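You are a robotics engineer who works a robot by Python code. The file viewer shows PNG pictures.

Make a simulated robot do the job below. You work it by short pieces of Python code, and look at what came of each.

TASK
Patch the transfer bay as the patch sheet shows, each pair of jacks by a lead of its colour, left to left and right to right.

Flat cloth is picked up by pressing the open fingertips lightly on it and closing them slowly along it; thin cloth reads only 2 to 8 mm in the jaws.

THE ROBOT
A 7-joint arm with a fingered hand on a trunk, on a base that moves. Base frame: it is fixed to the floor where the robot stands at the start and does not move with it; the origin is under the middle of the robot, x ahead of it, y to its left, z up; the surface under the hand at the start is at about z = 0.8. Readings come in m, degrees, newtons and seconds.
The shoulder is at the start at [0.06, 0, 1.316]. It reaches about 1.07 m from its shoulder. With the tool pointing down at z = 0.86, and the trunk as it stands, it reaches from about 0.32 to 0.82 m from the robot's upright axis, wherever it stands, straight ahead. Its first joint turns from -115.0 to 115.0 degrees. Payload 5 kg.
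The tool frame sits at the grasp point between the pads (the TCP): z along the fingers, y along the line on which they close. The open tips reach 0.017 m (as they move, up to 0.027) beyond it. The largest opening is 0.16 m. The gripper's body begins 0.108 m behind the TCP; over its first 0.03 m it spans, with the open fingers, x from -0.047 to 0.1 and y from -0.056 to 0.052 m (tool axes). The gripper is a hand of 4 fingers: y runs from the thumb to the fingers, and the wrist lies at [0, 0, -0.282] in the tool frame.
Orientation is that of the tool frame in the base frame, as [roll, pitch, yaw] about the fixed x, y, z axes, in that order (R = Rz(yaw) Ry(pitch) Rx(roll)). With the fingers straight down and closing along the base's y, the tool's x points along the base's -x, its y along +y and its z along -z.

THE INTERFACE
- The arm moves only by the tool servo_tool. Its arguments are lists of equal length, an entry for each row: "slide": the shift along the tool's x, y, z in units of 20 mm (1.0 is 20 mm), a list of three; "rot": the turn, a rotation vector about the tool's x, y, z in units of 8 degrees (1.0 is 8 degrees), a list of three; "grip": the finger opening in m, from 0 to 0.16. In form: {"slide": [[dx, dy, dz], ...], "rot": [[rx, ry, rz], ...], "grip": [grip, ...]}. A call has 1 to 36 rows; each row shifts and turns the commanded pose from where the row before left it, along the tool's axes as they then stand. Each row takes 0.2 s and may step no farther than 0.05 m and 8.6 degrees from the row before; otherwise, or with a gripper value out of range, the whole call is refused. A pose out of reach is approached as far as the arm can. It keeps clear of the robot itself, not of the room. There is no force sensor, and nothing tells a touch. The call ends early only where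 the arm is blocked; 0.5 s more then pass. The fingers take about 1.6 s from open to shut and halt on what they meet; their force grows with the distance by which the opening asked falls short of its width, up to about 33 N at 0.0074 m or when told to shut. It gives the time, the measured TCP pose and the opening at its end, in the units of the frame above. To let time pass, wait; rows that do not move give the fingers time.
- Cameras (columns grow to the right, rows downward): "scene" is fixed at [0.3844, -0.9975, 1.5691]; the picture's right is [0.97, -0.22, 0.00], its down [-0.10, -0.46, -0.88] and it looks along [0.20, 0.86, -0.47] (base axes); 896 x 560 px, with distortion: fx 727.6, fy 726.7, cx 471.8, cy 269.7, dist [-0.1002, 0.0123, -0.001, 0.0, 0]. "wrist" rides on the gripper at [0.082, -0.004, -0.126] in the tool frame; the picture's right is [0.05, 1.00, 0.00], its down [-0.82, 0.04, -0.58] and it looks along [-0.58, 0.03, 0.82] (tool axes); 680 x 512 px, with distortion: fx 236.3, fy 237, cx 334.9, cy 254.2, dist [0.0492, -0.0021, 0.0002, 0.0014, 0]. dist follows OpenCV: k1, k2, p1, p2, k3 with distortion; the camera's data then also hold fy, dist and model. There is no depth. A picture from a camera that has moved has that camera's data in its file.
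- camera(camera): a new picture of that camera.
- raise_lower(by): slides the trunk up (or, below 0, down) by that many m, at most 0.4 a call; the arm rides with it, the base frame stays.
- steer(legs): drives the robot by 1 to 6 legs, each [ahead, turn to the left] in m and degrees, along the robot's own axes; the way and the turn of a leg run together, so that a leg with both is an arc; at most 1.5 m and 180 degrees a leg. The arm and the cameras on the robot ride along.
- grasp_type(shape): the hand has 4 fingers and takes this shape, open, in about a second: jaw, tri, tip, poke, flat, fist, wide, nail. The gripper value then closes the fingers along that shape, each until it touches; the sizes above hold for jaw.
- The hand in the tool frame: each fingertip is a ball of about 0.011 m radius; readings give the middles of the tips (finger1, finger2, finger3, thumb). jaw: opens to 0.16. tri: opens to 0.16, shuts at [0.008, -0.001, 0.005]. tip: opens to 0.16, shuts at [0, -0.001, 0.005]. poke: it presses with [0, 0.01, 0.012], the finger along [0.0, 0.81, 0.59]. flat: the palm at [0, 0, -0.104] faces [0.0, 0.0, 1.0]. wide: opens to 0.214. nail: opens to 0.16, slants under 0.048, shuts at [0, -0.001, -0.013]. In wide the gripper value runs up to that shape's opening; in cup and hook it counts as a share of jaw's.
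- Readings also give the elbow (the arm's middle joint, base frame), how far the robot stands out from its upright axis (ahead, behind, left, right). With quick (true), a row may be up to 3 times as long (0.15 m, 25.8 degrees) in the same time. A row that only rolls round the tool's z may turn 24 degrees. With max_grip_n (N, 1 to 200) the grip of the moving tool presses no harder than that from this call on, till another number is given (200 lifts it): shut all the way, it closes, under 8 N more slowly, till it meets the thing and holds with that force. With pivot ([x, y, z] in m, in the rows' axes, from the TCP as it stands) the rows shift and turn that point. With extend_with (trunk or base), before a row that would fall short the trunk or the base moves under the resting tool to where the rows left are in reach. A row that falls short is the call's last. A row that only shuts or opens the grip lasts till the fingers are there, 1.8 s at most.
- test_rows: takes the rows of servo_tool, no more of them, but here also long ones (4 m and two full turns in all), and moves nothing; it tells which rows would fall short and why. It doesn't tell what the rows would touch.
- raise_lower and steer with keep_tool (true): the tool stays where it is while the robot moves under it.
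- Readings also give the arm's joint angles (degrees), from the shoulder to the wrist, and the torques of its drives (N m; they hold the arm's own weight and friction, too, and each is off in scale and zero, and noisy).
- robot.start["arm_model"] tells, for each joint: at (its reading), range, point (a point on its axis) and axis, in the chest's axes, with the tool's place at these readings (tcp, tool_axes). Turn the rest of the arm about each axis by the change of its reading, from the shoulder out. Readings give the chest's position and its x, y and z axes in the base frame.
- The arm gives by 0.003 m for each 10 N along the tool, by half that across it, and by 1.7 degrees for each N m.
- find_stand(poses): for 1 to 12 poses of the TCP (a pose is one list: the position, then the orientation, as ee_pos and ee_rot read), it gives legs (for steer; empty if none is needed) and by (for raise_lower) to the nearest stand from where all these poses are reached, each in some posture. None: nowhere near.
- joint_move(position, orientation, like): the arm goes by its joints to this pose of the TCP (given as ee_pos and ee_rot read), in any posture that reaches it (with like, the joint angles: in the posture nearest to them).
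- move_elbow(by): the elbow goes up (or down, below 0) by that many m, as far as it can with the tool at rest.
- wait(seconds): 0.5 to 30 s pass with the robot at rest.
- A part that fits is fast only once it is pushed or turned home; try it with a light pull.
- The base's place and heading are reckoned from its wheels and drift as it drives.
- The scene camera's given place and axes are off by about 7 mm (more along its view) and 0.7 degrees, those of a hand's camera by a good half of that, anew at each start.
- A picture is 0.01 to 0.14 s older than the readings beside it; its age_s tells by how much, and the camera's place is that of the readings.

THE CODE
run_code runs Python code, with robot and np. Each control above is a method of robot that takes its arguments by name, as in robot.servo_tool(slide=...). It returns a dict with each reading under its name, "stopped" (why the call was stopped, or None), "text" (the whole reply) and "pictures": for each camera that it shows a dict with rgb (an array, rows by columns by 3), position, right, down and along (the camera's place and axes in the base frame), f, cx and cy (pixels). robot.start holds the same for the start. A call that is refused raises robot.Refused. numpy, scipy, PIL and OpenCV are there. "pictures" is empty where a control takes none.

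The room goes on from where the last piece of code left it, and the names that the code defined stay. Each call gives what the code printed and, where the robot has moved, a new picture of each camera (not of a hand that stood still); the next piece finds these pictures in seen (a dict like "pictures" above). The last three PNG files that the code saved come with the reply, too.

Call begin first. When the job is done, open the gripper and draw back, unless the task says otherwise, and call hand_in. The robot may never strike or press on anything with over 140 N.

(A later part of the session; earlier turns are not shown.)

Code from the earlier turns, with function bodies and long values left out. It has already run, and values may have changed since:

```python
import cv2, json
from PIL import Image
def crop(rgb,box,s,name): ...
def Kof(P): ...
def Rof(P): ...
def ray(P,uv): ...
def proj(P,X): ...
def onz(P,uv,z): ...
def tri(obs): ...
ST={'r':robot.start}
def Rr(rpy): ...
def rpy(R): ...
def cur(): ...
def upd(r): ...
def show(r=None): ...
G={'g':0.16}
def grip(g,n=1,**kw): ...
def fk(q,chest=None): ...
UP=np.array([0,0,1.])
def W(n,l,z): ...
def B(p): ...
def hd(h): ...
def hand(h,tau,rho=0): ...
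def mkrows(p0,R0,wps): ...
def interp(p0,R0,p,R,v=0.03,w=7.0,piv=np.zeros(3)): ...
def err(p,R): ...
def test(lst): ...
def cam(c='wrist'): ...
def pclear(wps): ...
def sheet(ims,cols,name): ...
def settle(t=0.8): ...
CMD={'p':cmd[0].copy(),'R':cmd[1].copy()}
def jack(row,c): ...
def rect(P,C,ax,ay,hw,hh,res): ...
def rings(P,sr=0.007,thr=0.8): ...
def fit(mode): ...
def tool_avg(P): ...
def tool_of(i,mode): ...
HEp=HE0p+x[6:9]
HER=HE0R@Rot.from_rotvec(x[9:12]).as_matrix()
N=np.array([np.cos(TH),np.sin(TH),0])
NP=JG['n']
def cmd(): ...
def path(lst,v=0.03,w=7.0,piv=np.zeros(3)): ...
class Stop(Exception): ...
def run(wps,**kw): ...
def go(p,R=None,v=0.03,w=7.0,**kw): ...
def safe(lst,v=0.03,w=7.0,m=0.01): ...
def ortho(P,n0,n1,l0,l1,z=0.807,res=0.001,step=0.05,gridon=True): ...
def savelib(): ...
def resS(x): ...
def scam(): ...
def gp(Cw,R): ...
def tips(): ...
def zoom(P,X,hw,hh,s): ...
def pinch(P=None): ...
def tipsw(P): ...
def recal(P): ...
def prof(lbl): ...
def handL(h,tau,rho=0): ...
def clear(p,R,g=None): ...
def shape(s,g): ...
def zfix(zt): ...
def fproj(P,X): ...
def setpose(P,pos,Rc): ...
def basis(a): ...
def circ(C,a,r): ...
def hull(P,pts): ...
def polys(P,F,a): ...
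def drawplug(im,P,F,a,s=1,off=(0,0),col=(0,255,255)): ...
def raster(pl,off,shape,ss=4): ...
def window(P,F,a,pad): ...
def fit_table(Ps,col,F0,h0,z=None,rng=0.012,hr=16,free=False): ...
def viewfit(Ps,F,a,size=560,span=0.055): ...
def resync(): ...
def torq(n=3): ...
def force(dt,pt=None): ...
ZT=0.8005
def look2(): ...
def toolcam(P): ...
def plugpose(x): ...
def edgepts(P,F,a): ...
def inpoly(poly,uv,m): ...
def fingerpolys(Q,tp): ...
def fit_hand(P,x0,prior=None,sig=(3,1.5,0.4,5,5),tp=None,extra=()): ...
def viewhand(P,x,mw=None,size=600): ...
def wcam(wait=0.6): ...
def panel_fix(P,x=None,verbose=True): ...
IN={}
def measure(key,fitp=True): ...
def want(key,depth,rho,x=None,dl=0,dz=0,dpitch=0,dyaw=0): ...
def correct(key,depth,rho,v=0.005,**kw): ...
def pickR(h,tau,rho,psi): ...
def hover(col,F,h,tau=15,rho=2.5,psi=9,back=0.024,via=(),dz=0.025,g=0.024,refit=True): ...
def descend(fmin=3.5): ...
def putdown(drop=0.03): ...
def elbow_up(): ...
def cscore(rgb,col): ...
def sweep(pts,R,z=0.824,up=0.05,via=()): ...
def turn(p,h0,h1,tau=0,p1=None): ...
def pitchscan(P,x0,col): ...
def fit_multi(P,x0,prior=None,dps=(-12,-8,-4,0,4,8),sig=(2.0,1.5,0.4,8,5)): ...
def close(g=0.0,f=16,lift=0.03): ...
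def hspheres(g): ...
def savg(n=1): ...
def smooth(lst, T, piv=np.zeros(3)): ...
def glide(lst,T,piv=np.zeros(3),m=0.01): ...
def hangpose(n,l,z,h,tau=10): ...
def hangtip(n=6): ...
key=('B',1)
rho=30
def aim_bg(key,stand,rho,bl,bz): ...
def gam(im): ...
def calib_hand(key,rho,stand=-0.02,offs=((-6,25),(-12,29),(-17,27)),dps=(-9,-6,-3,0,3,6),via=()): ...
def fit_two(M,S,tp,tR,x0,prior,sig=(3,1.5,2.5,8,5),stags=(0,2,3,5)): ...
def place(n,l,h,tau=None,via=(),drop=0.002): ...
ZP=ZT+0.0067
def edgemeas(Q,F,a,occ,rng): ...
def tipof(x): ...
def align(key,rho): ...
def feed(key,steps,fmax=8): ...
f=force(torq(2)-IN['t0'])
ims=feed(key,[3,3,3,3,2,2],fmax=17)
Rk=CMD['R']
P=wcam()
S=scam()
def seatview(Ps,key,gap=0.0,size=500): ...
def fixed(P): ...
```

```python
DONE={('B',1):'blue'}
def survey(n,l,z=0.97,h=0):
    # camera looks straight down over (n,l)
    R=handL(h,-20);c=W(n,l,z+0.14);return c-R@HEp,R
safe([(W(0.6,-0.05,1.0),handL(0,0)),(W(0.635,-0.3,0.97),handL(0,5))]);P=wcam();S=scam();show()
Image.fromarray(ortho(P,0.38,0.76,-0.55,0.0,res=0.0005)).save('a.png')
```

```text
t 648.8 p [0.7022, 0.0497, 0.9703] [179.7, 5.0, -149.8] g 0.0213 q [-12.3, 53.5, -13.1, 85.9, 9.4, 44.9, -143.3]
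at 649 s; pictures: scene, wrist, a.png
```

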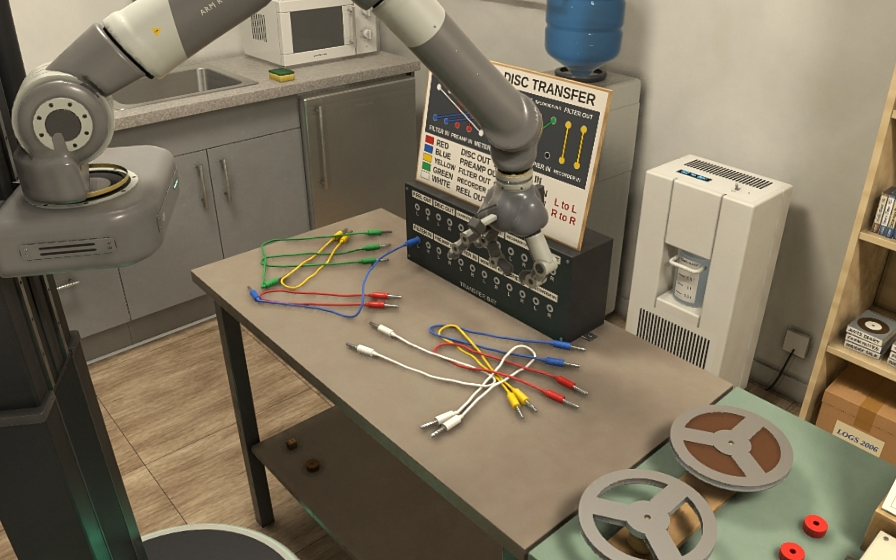

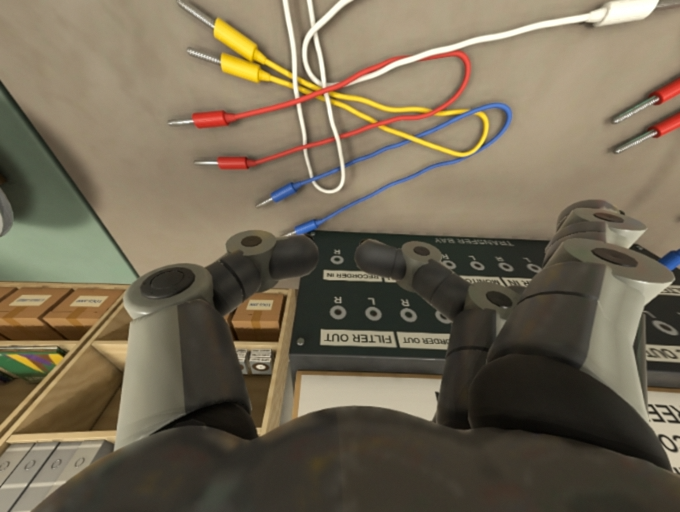

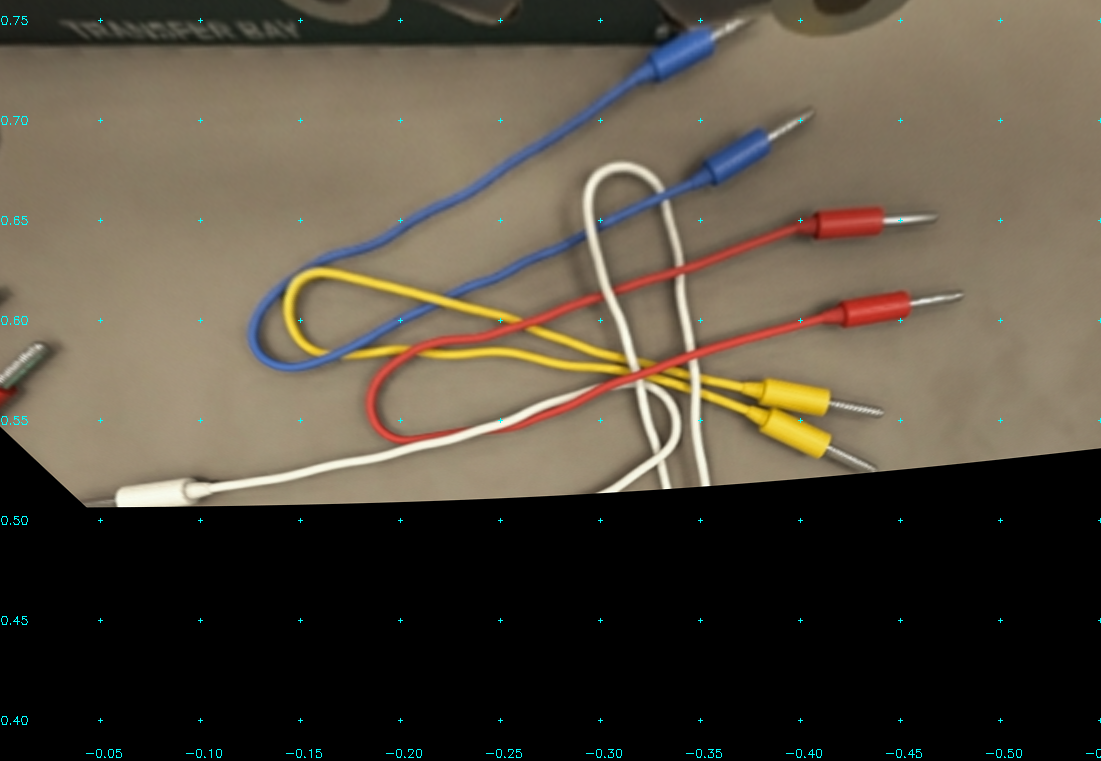

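```python
_hs=hspheres
def hspheres(g):
    if ST['r']['shape']=='nail': return _hs(g)
    return [('th',(0,-0.013-g/2,0.0035),.0125),('fi',(0,0.011+g/2,0.006),.011),('thk',(0,-0.027-g/2,-0.016),.017),('fik',(0,0.031+g/2,-0.011),.014),
     ('thk2',(0,-0.050-g/2,-0.052),.021),('fik2',(0,0.047+g/2,-0.051),.015),('s1',(.03,.124,-.014),.011),('s3',(-.03,.124,-.014),.011),
     ('s1k',(.03,.08,-.065),.013),('s3k',(-.03,.08,-.065),.013),('body',(0,0.01,-.135),.047),('body2',(0,-0.02,-.135),.04),('box',(-.040,0,-.115),.0085),('cam',(.085,0,-.125),.02),('wr',(0,0,-.282),.06)]
F,h,c,a=fit_table([P],'blue',W(0.692,-0.383,ZP),-58,rng=0.006);print(B(F),h,c)
shape('tip',0.004)
CT=np.array([0,-0.001,0.005])
def tp_(Cw,R): return Cw-R@CT,R
C=F-a*0.013;C[2]=0.8205
for hh,tt in((-58,0),(-70,-8),(-75,-10)):
    print(hh,tt,[(round(c*1000),n) for c,n in clear(*tp_(C,hand(hh,tt)))[:7] if 'table' not in n])
Ra=hand(-72,-8);Rb=hand(-80,10);E=W(0.728,-0.448,0.8205)
lst=turn(W(0.55,-0.36,0.95),0,-240)+[tp_(C+UP*0.05+W(-0.02,-0.02,0),Ra),tp_(C,Ra),tp_(E,Rb)];print(test([(W(0.55,-0.36,0.95),handL(0,0))]+lst))
```

```text
[ 0.6892 -0.3806  0.8072] -58.88429499514769 -1.118754373478912
-58 0 [(-8, 'thk2/bay'), (5, 'body2/bay'), (19, 'thk/bay'), (19, 'wr/sheet')]
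-70 -8 [(-1, 'thk2/bay'), (12, 'body2/bay'), (20, 'thk/bay')]
-75 -10 [(5, 'thk2/bay'), (18, 'body2/bay'), (21, 'thk/bay')]
would fall short: row 7 (row 7: the arm is stretched; short by 0.009 m and 2.0 degrees; the last pose is in reach with the trunk moved by -0.05 m; with extend_with the robot looks for a place from which the rows are in reach)
fingertips at the last pose, as now bent (base frame): [[0.772, -0.129, 0.845], [0.842, -0.038, 0.82], [0.738, -0.082, 0.831], [0.871, -0.013, 0.822]]
at 655 s; pictures: scene, wrist
```

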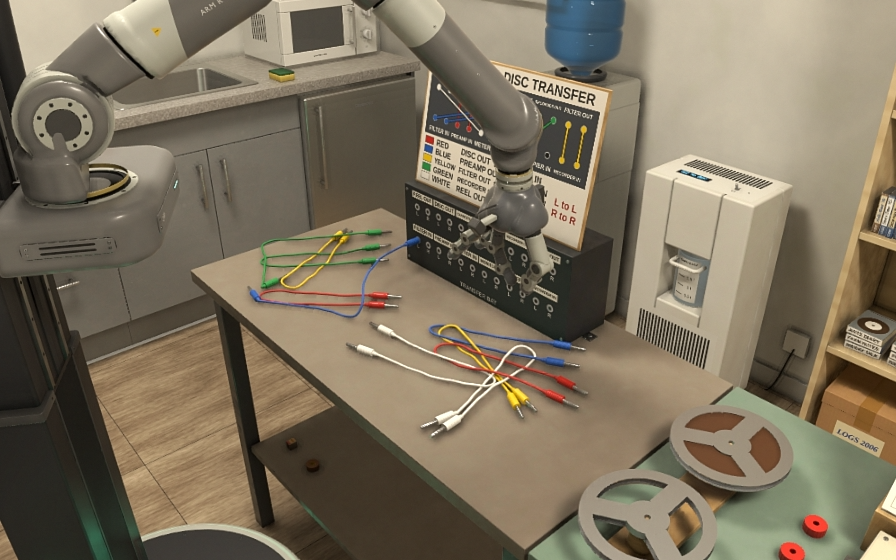

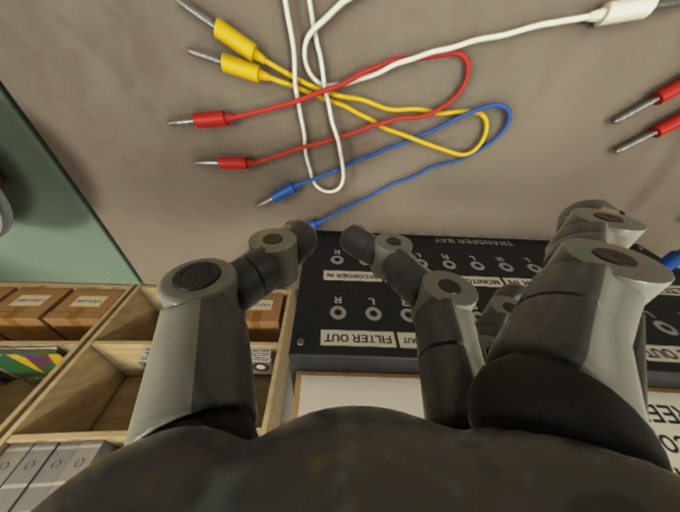

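```python
def clear(p,R,g=None):
    g=G['g'] if g is None else g;out=[]
    for nm,c,r in hspheres(g):
        x=B(p+R@np.array(c));out.append((float(x[2]-r-ZT),nm+'/table'))
        def bd(lo,hi): return float(np.linalg.norm(np.maximum(0,np.maximum(np.array(lo)-x,x-np.array(hi)))))
        out.append((bd((NP,-.344,.8),(.86,.144,.997))-r,nm+'/bay'));out.append((bd((.757,-.35,.99),(.86,.15,1.3))-r,nm+'/sheet'))
    return sorted(out)
def trunk(by):
    z0=ST['r']['trunk travel left (down, up)'][1];r=upd(robot.raise_lower(by=by));settle(0.8);P=wcam(0)
    CMD['p']=CMD['p']+UP*by;print('trunk',ST['r']['trunk travel left (down, up)'],'off',B(P['tp']-CMD['p'])*1000,*err(*cmd()))
safe([(W(0.55,-0.36,1.07),handL(0,0))]);trunk(-0.11)
Ra=hand(-80,-12);Rb=hand(-82,10)
lst=turn(W(0.55,-0.36,0.96),0,-255)+[tp_(C+UP*0.07+W(-0.04,-0.02,0),Ra),tp_(C+UP*0.025,Ra)]
print(test(lst+[tp_(C,Ra),tp_(E,Rb)]));safe(lst,m=0.005);P=wcam();show();print(ST['r']['elbow'],B(P['tp']-CMD['p'])*1000)
F,h,c,a=fit_table([P,scam()],'blue',F,h,rng=0.003,hr=0);print(B(F),h,c)
```

```text
trunk [-0.815, 0.175] off [-5.2629 -6.2144 -1.6129] [-1.1804 -6.076  -1.4   ] [ 0.3722 -0.2479  0.246 ]
every row is in reach
fingertips at the last pose, as now bent (base frame): [[0.772, -0.126, 0.844], [0.843, -0.037, 0.82], [0.734, -0.08, 0.836], [0.864, -0.02, 0.822]]
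t 670.7 p [0.7745, 0.0086, 0.85] [-179.5, 12.3, -50.1] g 0.0044 q [-16.8, 88.0, -67.8, 42.2, 44.2, 106.1, 82.9]
[0.4403, 0.0783, 1.2021] [-4.1785 -5.2451 -0.8774]
[ 0.6876 -0.3808  0.8072] -59.62890729061748 -0.04238117624088239
at 671 s; pictures: scene, wrist
```

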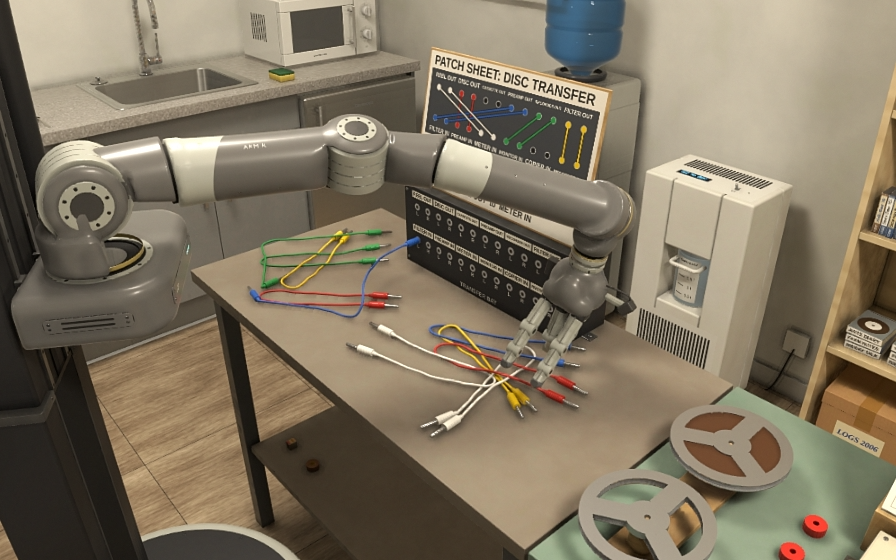

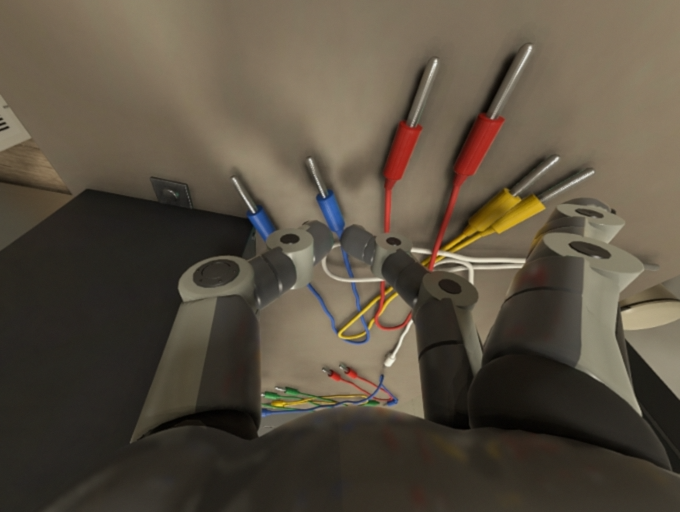

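```python
def resync(P=None,k=1.0):
    P=P or wcam();CMD['p']=CMD['p']+k*(P['tp']-CMD['p'])
resync(P,0.95)
def touch(fmin=3,n=8,step=0.0012,t0=None):
    t0=torq(3) if t0 is None else t0
    for i in range(n):
        go(CMD['p']-UP*step);f=force(torq(2)-t0,CMD['p']);print('  z',round(CMD['p'][2],4),ST['r']['ee_pos'][2],f.round(1))
        if f[2]>fmin: return True
    return False
go(*tp_(C+UP*0.004,Ra),v=0.006);touch(3,8);P1=wcam(0)
zc=(CMD['p']+Ra@CT)[2];E[2]=zc
run(path([tp_(C*0.5+E*0.5+UP*(zc-(C[2]+E[2])/2)+W(-0.005,-0.004,0),hand(-80,-4))],v=0.004,w=1.5,piv=CT));P2=wcam()
sheet([Q['rgb'][80:380,150:550] for Q in(P1,P2)],2,'a.png');print(tips()[[1,3]],B(P2['tp']-CMD['p'])*1000)
```

```text
z 0.8282 0.8282 [-0.2  0.1  0.2]
  z 0.827 0.8266 [0.2 0.2 0.4]
  z 0.8258 0.8264 [-0.1  0.1  0.3]
  z 0.8246 0.8248 [ 0.3 -0.2 -0.1]
  z 0.8234 0.8239 [ 0.  -0.1 -0.1]
  z 0.8222 0.8234 [-0.4 -0.2  1.3]
  z 0.821 0.8231 [-1.3 -0.6  3.8]
[[ 0.0003  0.0117  0.0065]
 [ 0.0001 -0.0156  0.0035]] [-0.4368  1.0132  1.1948]
at 688 s; pictures: scene, wrist, a.png
```

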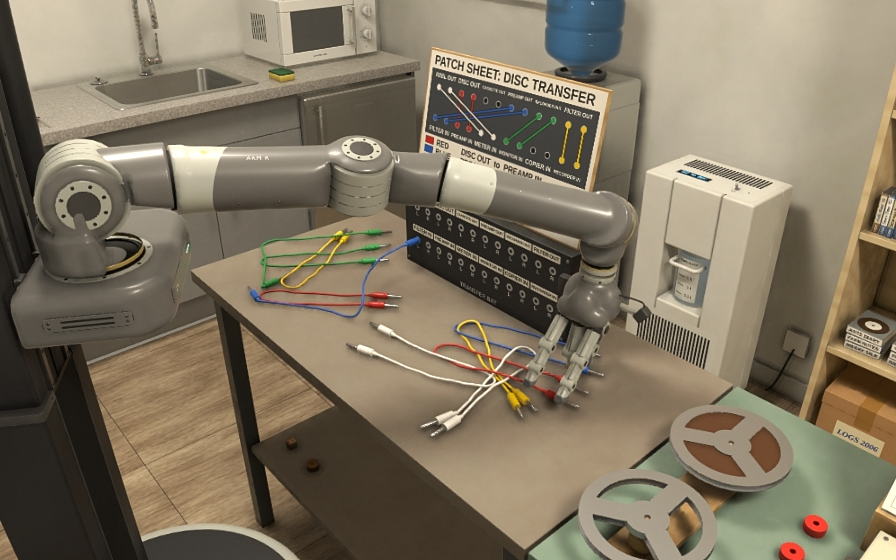

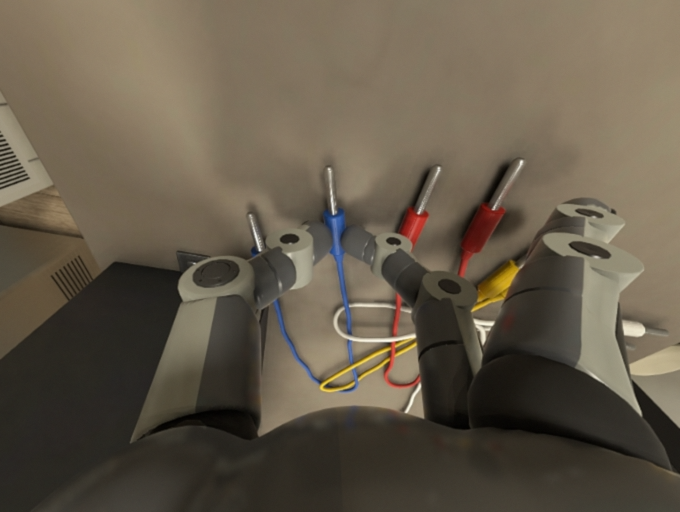

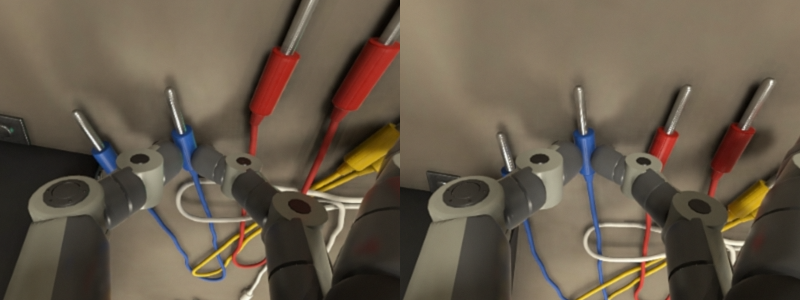

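```python
E=W(0.726,-0.46,zc)
run(path([tp_(E,hand(-84,6))],v=0.004,w=1.5,piv=CT))
go(CMD['p']+UP*0.06,v=0.012);safe([(W(0.66,-0.45,0.93),hand(-84,6))]);P=wcam()
Image.fromarray(ortho(P,0.45,0.86,-0.6,-0.1,res=0.0006)).save('a.png')
```

```text
at 694 s; pictures: scene, wrist, a.png
```

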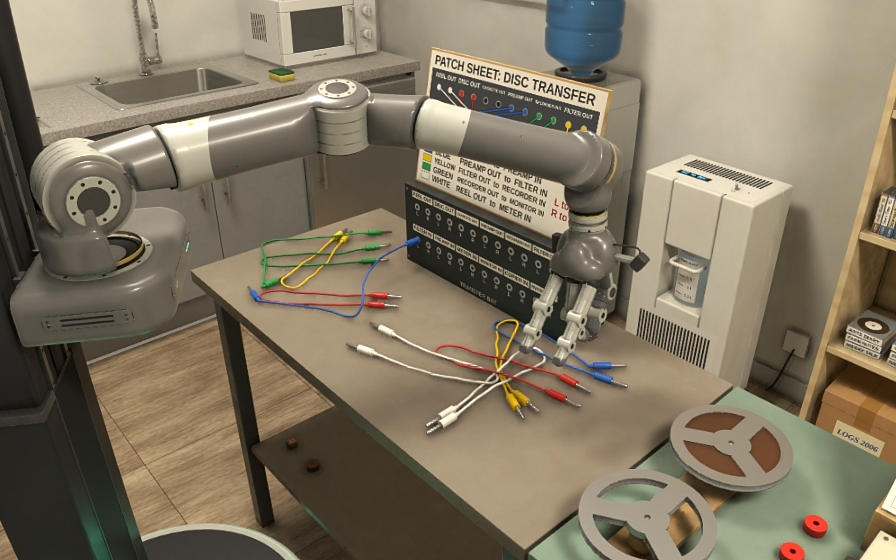

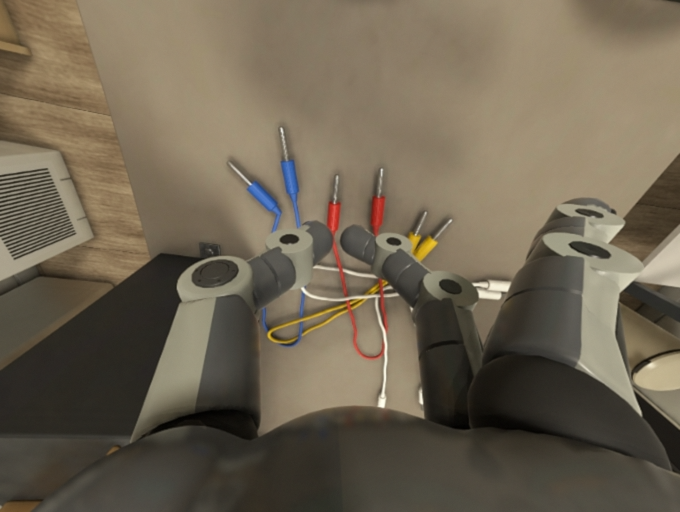

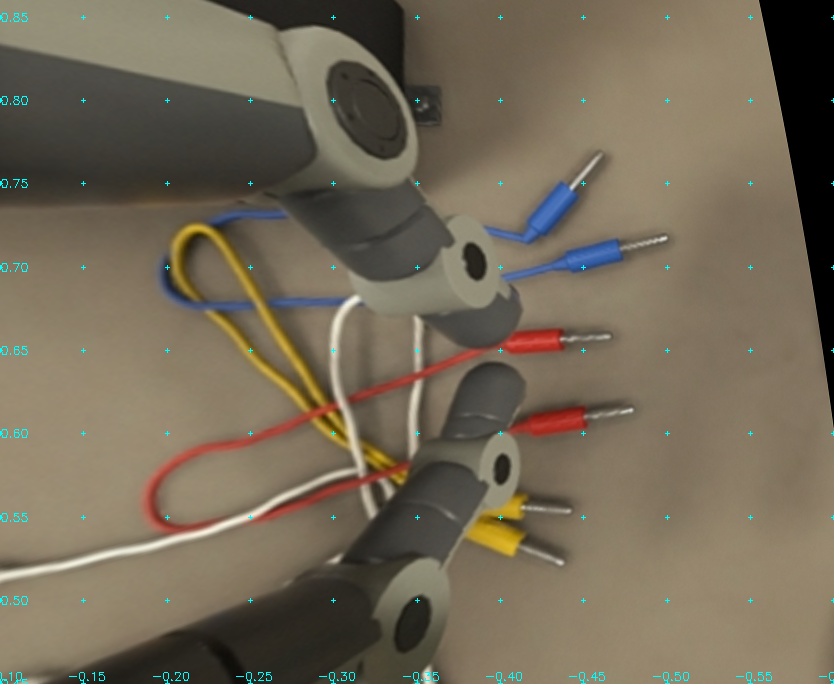

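```python
F,h,c,a=fit_table([P],'blue',W(0.711,-0.472,ZP),-77,rng=0.006);print(B(F),h,c)
def drag(F,h,Rs,E,Re=None,via=(),back=0.014):
    C=F-hd(h)*back;C[2]=0.8205;Re=Rs if Re is None else Re
    t=test(list(via)+[tp_(C+UP*0.03,Rs),tp_(C,Rs),tp_(W(E[0],E[1],0.8205),Re)])
    if not t.startswith('every'): raise Stop(t)
    safe(list(via)+[tp_(C+UP*0.03,Rs)],m=0.003);resync(None,0.9)
    go(*tp_(C+UP*0.001,Rs),v=0.006);ok=touch(3,7);zc=(CMD['p']+Rs@CT)[2];P1=wcam(0)
    run(path([tp_(W(E[0],E[1],zc),Re)],v=0.004,w=1.5,piv=CT));P2=wcam();go(CMD['p']+UP*0.06,v=0.012)
    return [Q['rgb'][80:380,150:550] for Q in(P1,P2)]
ims=drag(F,h,hand(-80,8),(0.712,-0.525),hand(-85,14));safe([(W(0.66,-0.47,0.92),hand(-84,10))]);P=wcam()
Image.fromarray(ortho(P,0.5,0.86,-0.63,-0.2,res=0.0006)).save('a.png')
```

```text
[ 0.7104 -0.4712  0.8072] -75.81244885434309 -1.2456712887641312
Traceback (most recent call last):
  File "code66", line 11, in <module>
    ims=drag(F,h,hand(-80,8),(0.712,-0.525),hand(-85,14));safe([(W(0.66,-0.47,0.92),hand(-84,10))]);P=wcam()
  File "code66", line 6, in drag
    if not t.startswith('every'): raise Stop(t)
                                  ^^^^^^^^^^^^^
Stop: would fall short: row 3 (row 3: the arm is stretched; short by 0.013 m and 1.0 degrees; the last pose is in reach with the trunk moved by -0.05 m; with extend_with the robot looks for a place from which the rows are in reach)
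fingertips at the last pose, as now bent (base frame): [[0.794, -0.196, 0.849], [0.871, -0.112, 0.823], [0.759, -0.148, 0.836], [0.893, -0.096, 0.825]]
at 694 s; pictures: scene, wrist
```

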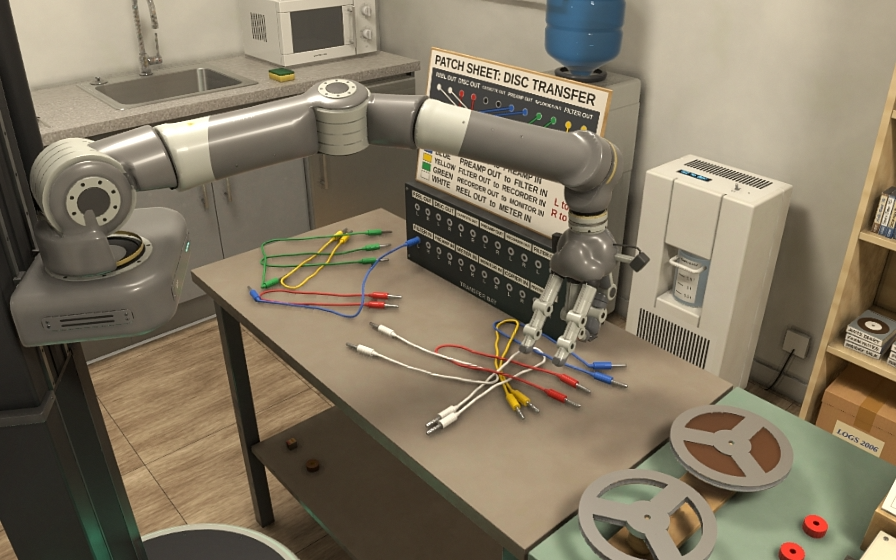

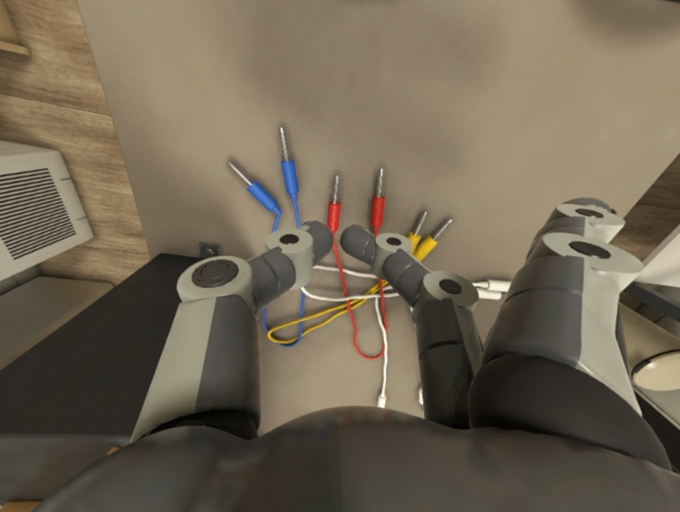

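```python
ims=drag(F,h,hand(-80,8),(0.682,-0.523),hand(-88,14));safe([(W(0.64,-0.47,0.92),hand(-84,10))]);P=wcam()
Image.fromarray(ortho(P,0.5,0.86,-0.63,-0.2,res=0.0006)).save('a.png')
```

```text
z 0.8253 0.8249 [-0.  -0.1  0.5]
  z 0.8241 0.8229 [0.2 0.3 1.9]
  z 0.8229 0.8226 [-0.1  0.2  2.5]
  z 0.8217 0.822 [-0.2 -0.1  2.3]
  z 0.8205 0.8218 [-0.4 -0.2  4.2]
at 715 s; pictures: scene, wrist, a.png
```

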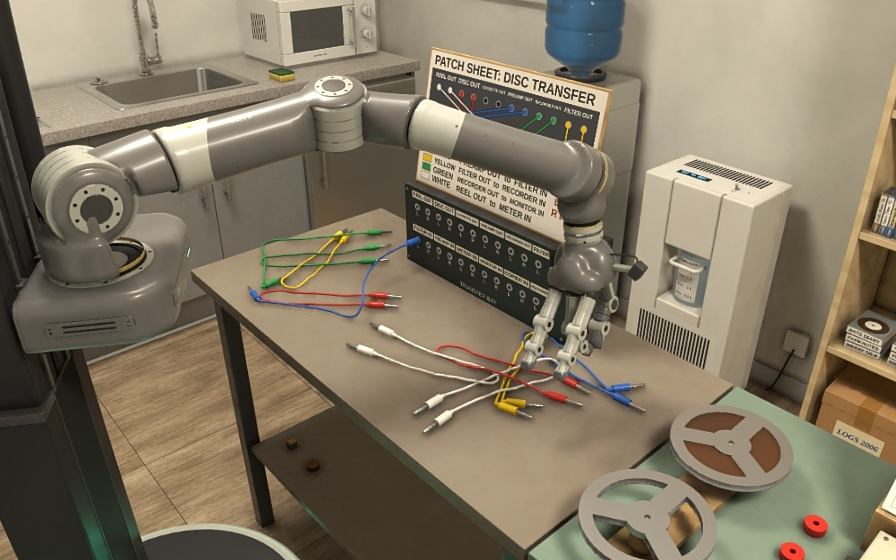

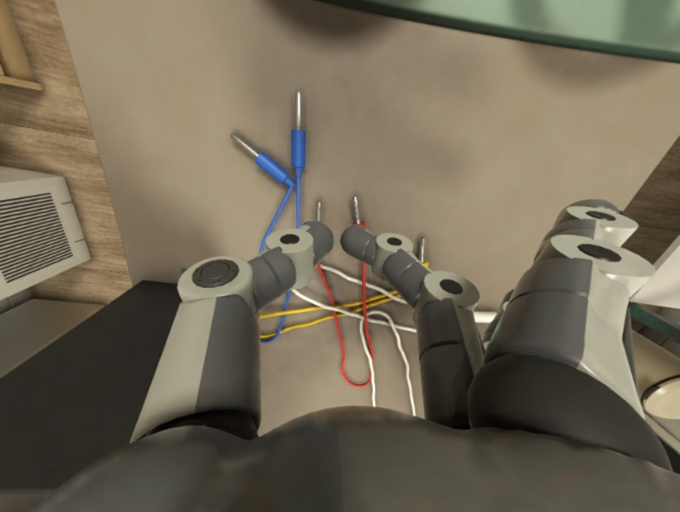

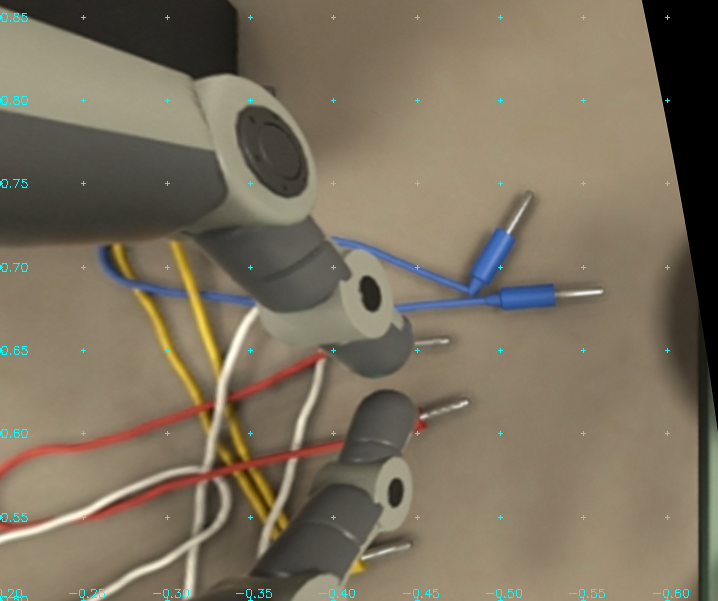

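```python
F,h,c,a=fit_table([P],'blue',W(0.683,-0.532,ZP),-86,rng=0.006);print(B(F),h,c)
safe([(W(0.6,-0.46,0.95),handL(-250,0))]+turn(W(0.6,-0.46,0.95),-250,-105));print(elbow_up());resync()
ims=hover('blue',F,h,tau=8,rho=2,psi=-19,back=0.014,g=0.026);ims+=descend();sheet(ims,2,'a.png')
```

```text
[ 0.6832 -0.532   0.8072] -85.6164220666741 -1.4491044123926786
[0.398, -0.0396, 1.3985]
fit [ 0.6837 -0.5336  0.8072] -85.9 -1.11 shift [ 0.5628 -1.6109  0.    ] off [1.2932 1.2732 0.1591] [4.2, 87.8, -9.1, 19.3, -20.5, 80.9, -43.0]
  z 0.8181 cmd 0.8145 f [ 0.1  0.1 -0.5]
  z 0.8165 cmd 0.8133 f [-0.1  0.  -0.4]
  z 0.8149 cmd 0.8121 f [ 0.  -0.2 -0.6]
  z 0.8135 cmd 0.8109 f [ 0.4 -0.2 -0.4]
  z 0.8129 cmd 0.8097 f [ 0.3 -0.2 -0.3]
  z 0.8119 cmd 0.8085 f [ 0.2 -0.4  1.5]
  z 0.8123 cmd 0.8073 f [ 1.1 -0.8  2.6]
pinch-aim [-1.9  0.3 -1.2]
at 743 s; pictures: scene, wrist, a.png
```

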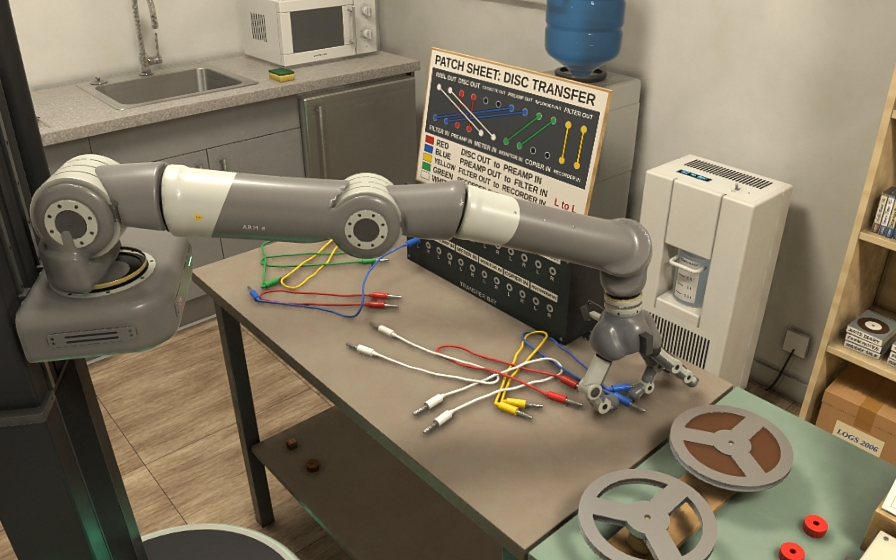

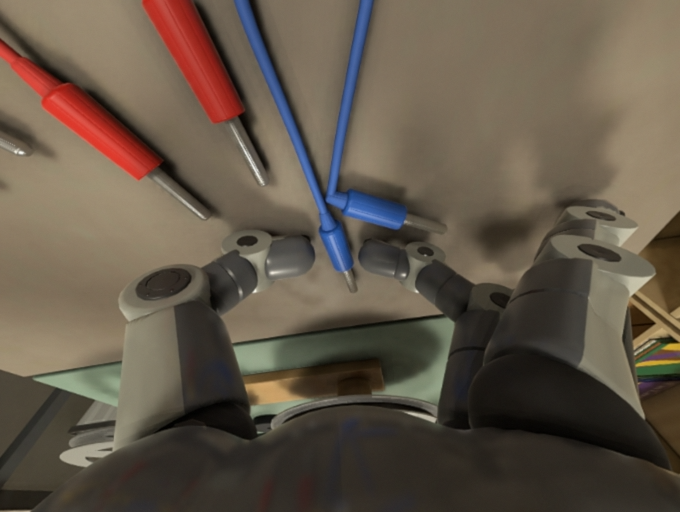

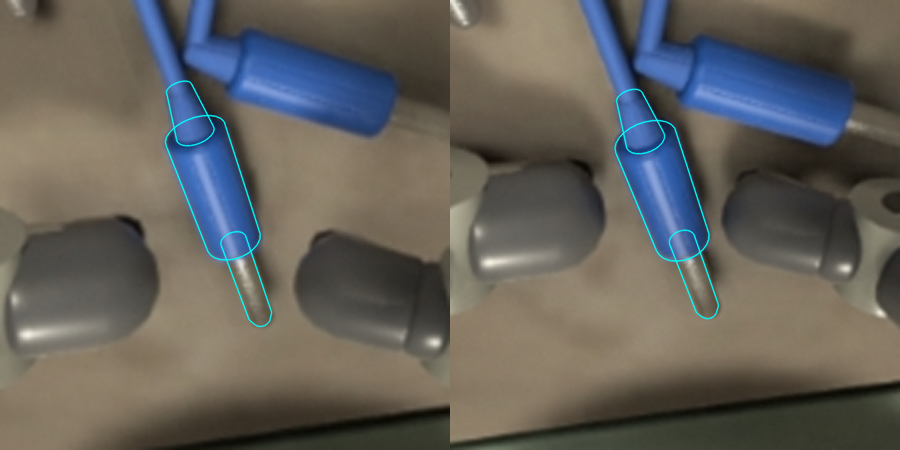

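```python
ims=close(f=12,lift=0.04);sheet(ims,1,'b.png')
R=handL(-100,12,0);ims=[]
def snap(box=(400,180,700,470),s=1.6):
    S=scam();return cv2.resize(S['rgb'][box[1]:box[3],box[0]:box[2]],None,fx=s,fy=s,interpolation=cv2.INTER_CUBIC)
safe([gp(W(0.66,-0.50,0.93),R)],v=0.01);ims.append(snap());trunk(0.11);ims.append(snap())
safe([gp(W(0.63,-0.45,1.15),R)],v=0.01);ims.append(snap());sheet(ims,3,'a.png');show()
```

```text
cands [(28.4, 15.5, 7.6), (28.4, 15.5, 7.6), (28.3, 15.5, 7.6)]
width 0.0094 0.0064 x [15.46 -0.37  6.17  7.62 13.94] {0: (5.0, -0.45), 1: (4.0, 0.66), 2: (12.6, -0.08), 3: (5.0, -0.24), 4: (6.0, -0.03), 5: (6.2, -0.02)}
trunk [-0.91, 0.08] off [-1.3535  0.9451  5.1036] [-1.7918  0.4714  5.7159] [ 0.5414 -0.3262  0.1476]
t 757.2 p [0.7707, -0.0815, 1.1424] [179.4, 11.6, 109.7] g 0.005 q [1.3, 47.2, -1.8, 65.5, -31.0, 73.9, -38.4]
at 757 s; pictures: scene, wrist, b.png, a.png
```

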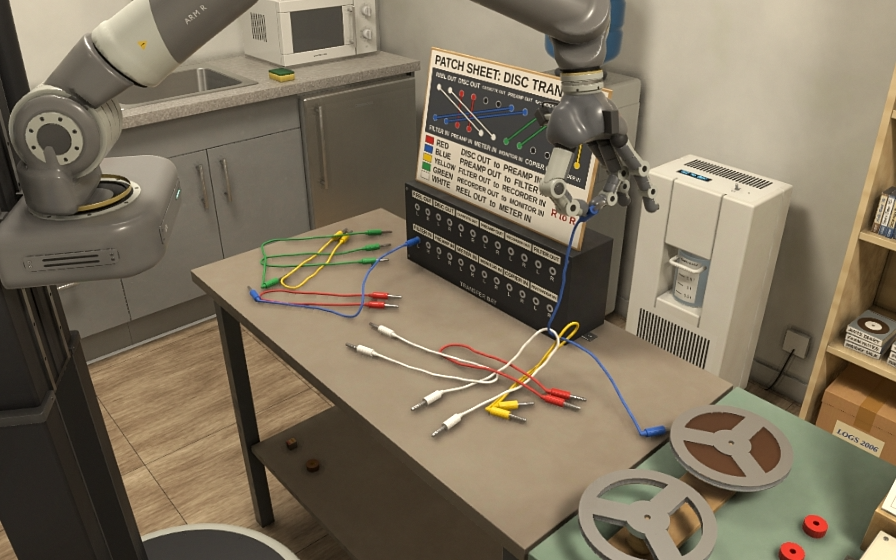

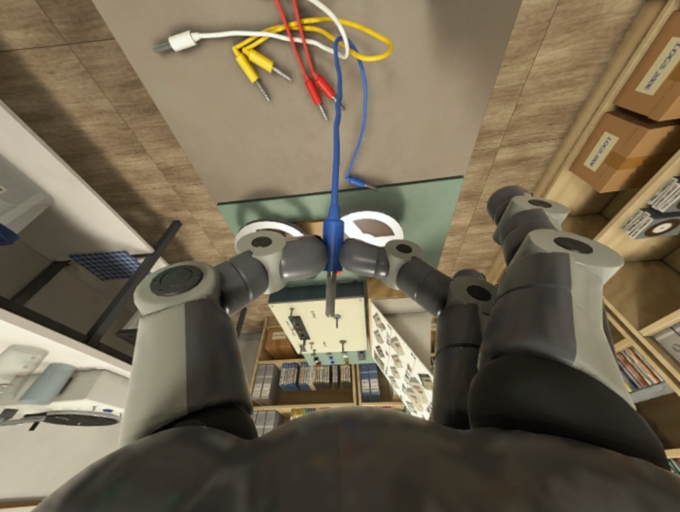

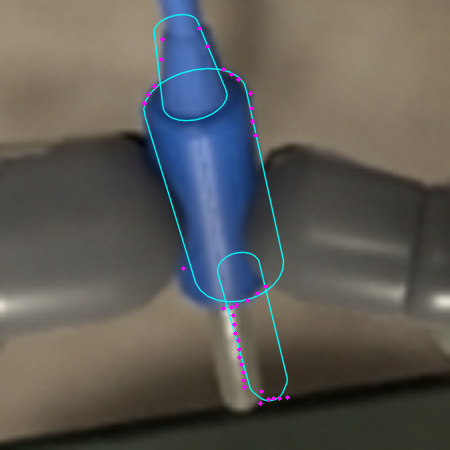

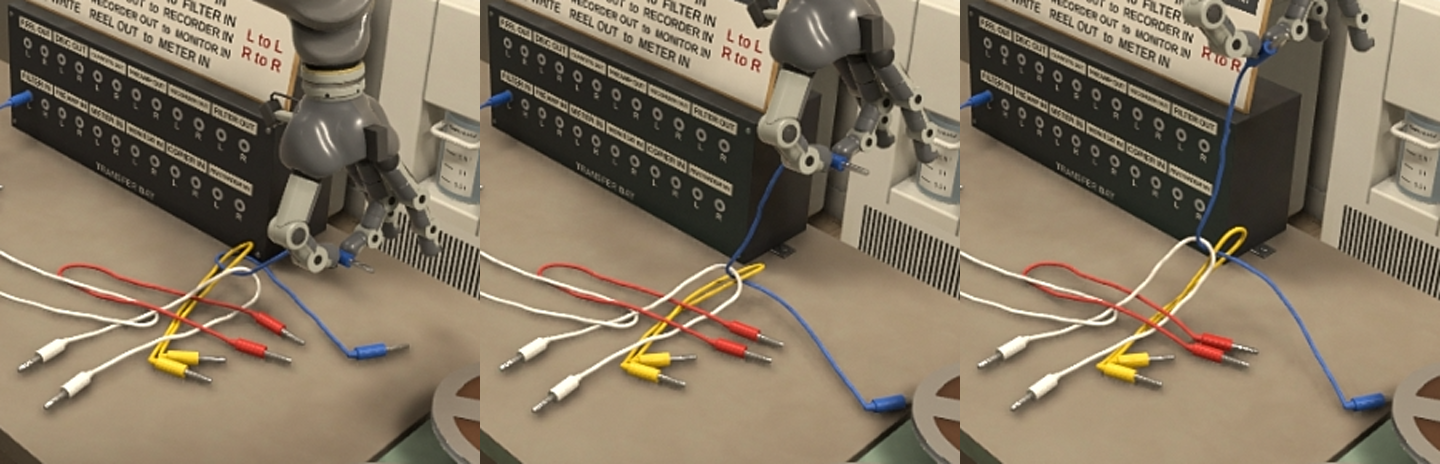

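```python
ims=[]
for n,l,z in ((0.60,-0.39,1.22),(0.58,-0.35,1.29),(0.57,-0.33,1.36)):
    safe([gp(W(n,l,z),R)],v=0.008);settle(0.5);ims.append(snap())
sheet(ims,3,'a.png');show()
```

```text
t 767.6 p [0.6567, -0.0075, 1.3529] [179.5, 11.6, 109.7] g 0.0033 q [-6.2, 22.1, -2.4, 75.9, -38.5, 94.0, -42.1]
at 768 s; pictures: scene, wrist, a.png
```

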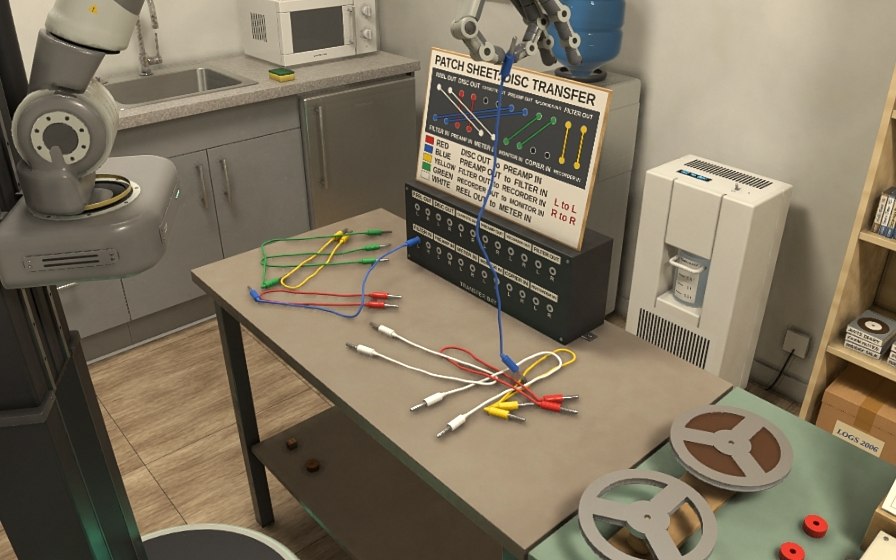

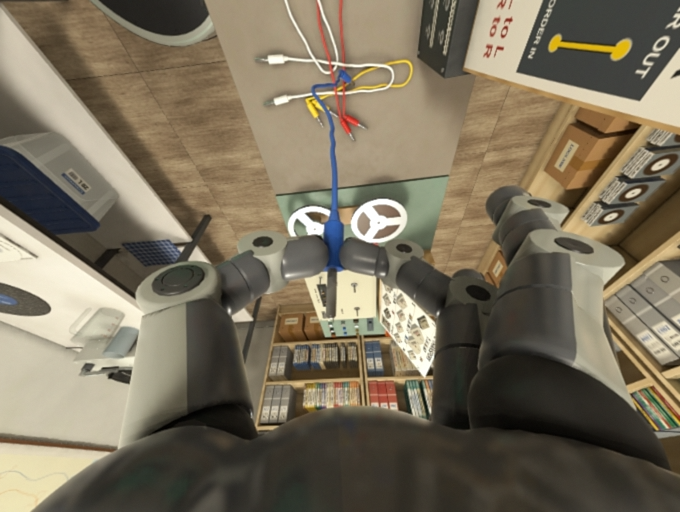

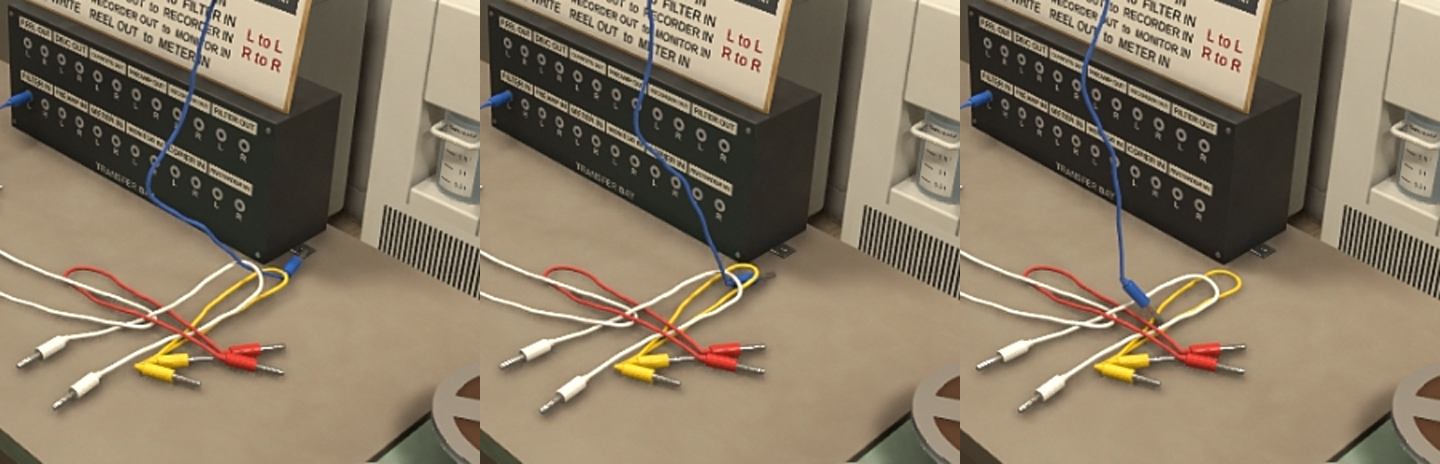

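```python
safe([gp(W(0.57,-0.33,1.43),R)],v=0.02)
glide([gp(W(0.58,-0.1,1.43),handL(-50,10)),gp(W(0.61,0.16,1.42),handL(0,10))],6);settle(1);show()
R=handL(0,10);S1=scam();P=wcam(0)
```

```text
BIG ERROR (array([-7.7076, -2.4402,  9.2025]), array([ 0.4186, -0.337 ,  0.0809])) time: 776.2
ee_pos: [0.4447, 0.4404, 1.4164]
ee_rot: [179.8, 10.5, -150.3]
grip_width: 0.0036
shape: nail
fingertips: [[0.03, 0.098, 0.0028], [-0.0001, 0.012, -0.0108], [-0.0296, 0.0979, 0.0037], [0.0006, -0.0172, -0.0145]]
joint angles: [-31.6, 16.8, 24.9, 75.8, -40.1, 95.0, -92.2]
joint torques: [1.86, -20.25, 0.95, -12.68, -0.18, -0.39, -0.09]
elbow: [0.1737, 0.0914, 1.6605]
joints allow a turn about the tool's z of: [270.0, -80.0]
trunk travel left (down, up): [-0.91, 0.08]
robot x, y, heading: [0.0019, 0.003, 0.1]
stands out: [0.494, 0.302, 0.557, 0.345]
chest position: [0.0002, 0.0007, 1.3006]
chest axes: [[1.0, 0.0, 0.0], [0.0, 1.0, -0.0002], [0.0, 0.0002, 1.0]]
Traceback (most recent call last):
  File "code71", line 3, in <module>
    glide([gp(W(0.58,-0.1,1.43),handL(-50,10)),gp(W(0.61,0.16,1.42),handL(0,10))],6);settle(1);show()
    ~~~~~^^^^^^^^^^^^^^^^^^^^^^^^^^^^^^^^^^^^^^^^^^^^^^^^^^^^^^^^^^^^^^^^^^^^^^^^^^^
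  File "code47", line 13, in glide
    return run(wps)
  File "code10", line 33, in run
    print('BIG ERROR',e,r['text']);raise Stop('big error')
                                   ^^^^^^^^^^^^^^^^^^^^^^^
Stop: big error
at 777 s; pictures: scene, wrist
```

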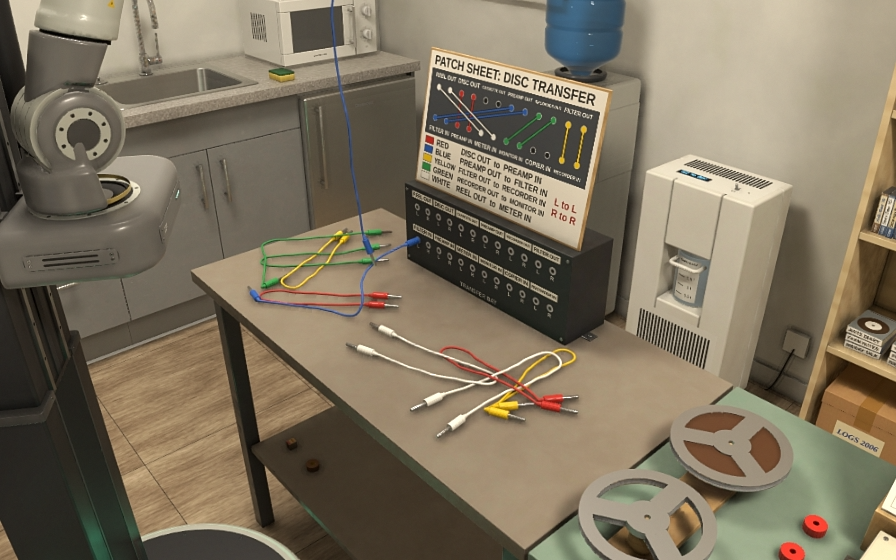

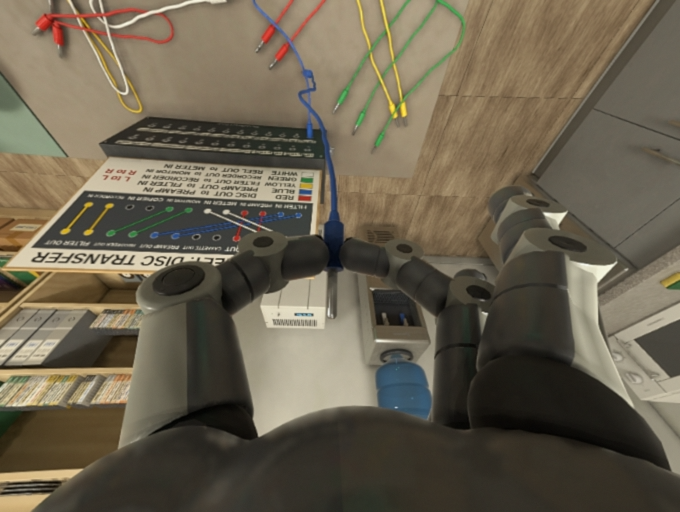

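```python
settle(1.0);P=wcam();resync(P)
def findblob(P,col,near,r=25):
    sc=cscore(P['rgb'],col);sc=cv2.GaussianBlur(sc,(0,0),2.0);y,x=np.mgrid[:sc.shape[0],:sc.shape[1]];sc[np.hypot(x-near[0],y-near[1])>r]=0
    j=np.unravel_index(sc.argmax(),sc.shape);return np.array([j[1],j[0]],float)
S=scam();X,e=tri([(S,findblob(S,'blue',(366,246))),(P,findblob(P,'blue',(312,72),20))]);print(B(X),e,B(pinch(P)))
R=handL(0,10);zt=B(pinch(P))[2]-(B(X)[2]-0.045-ZT);print(zt)
zt=float(np.clip(zt,1.365,1.385))
glide([gp(W(0.63,0.195,zt+0.012),R)],2.4);go(*gp(W(0.63,0.195,zt-0.004),R),v=0.005);settle(1.0)
safe([gp(W(0.57,0.195,zt-0.025),R),gp(W(0.48,0.18,zt-0.11),R),gp(W(0.45,0.12,zt-0.18),R),gp(W(0.48,0.06,zt-0.25),R)],v=0.012);S1=scam()
safe([gp(W(0.57,0.02,1.02),R),gp(W(0.65,-0.01,0.90),R)],v=0.012);S2=scam();show()
sheet([ortho(Q,0.3,0.8,-0.15,0.42,res=0.0009) for Q in (S1,S2)],2,'a.png')
```

```text
[0.6065 0.1023 0.8885] [array([-0.1,  0. ]), array([-0.1,  0.2])] [0.6017 0.1604 1.4279]
1.384853216549382
t 796.4 p [0.5782, 0.319, 0.8852] [179.8, 10.4, -150.4] g 0.0038 q [-23.4, 55.3, 10.7, 97.4, -31.9, 22.1, -72.2]
at 796 s; pictures: scene, wrist, a.png
```

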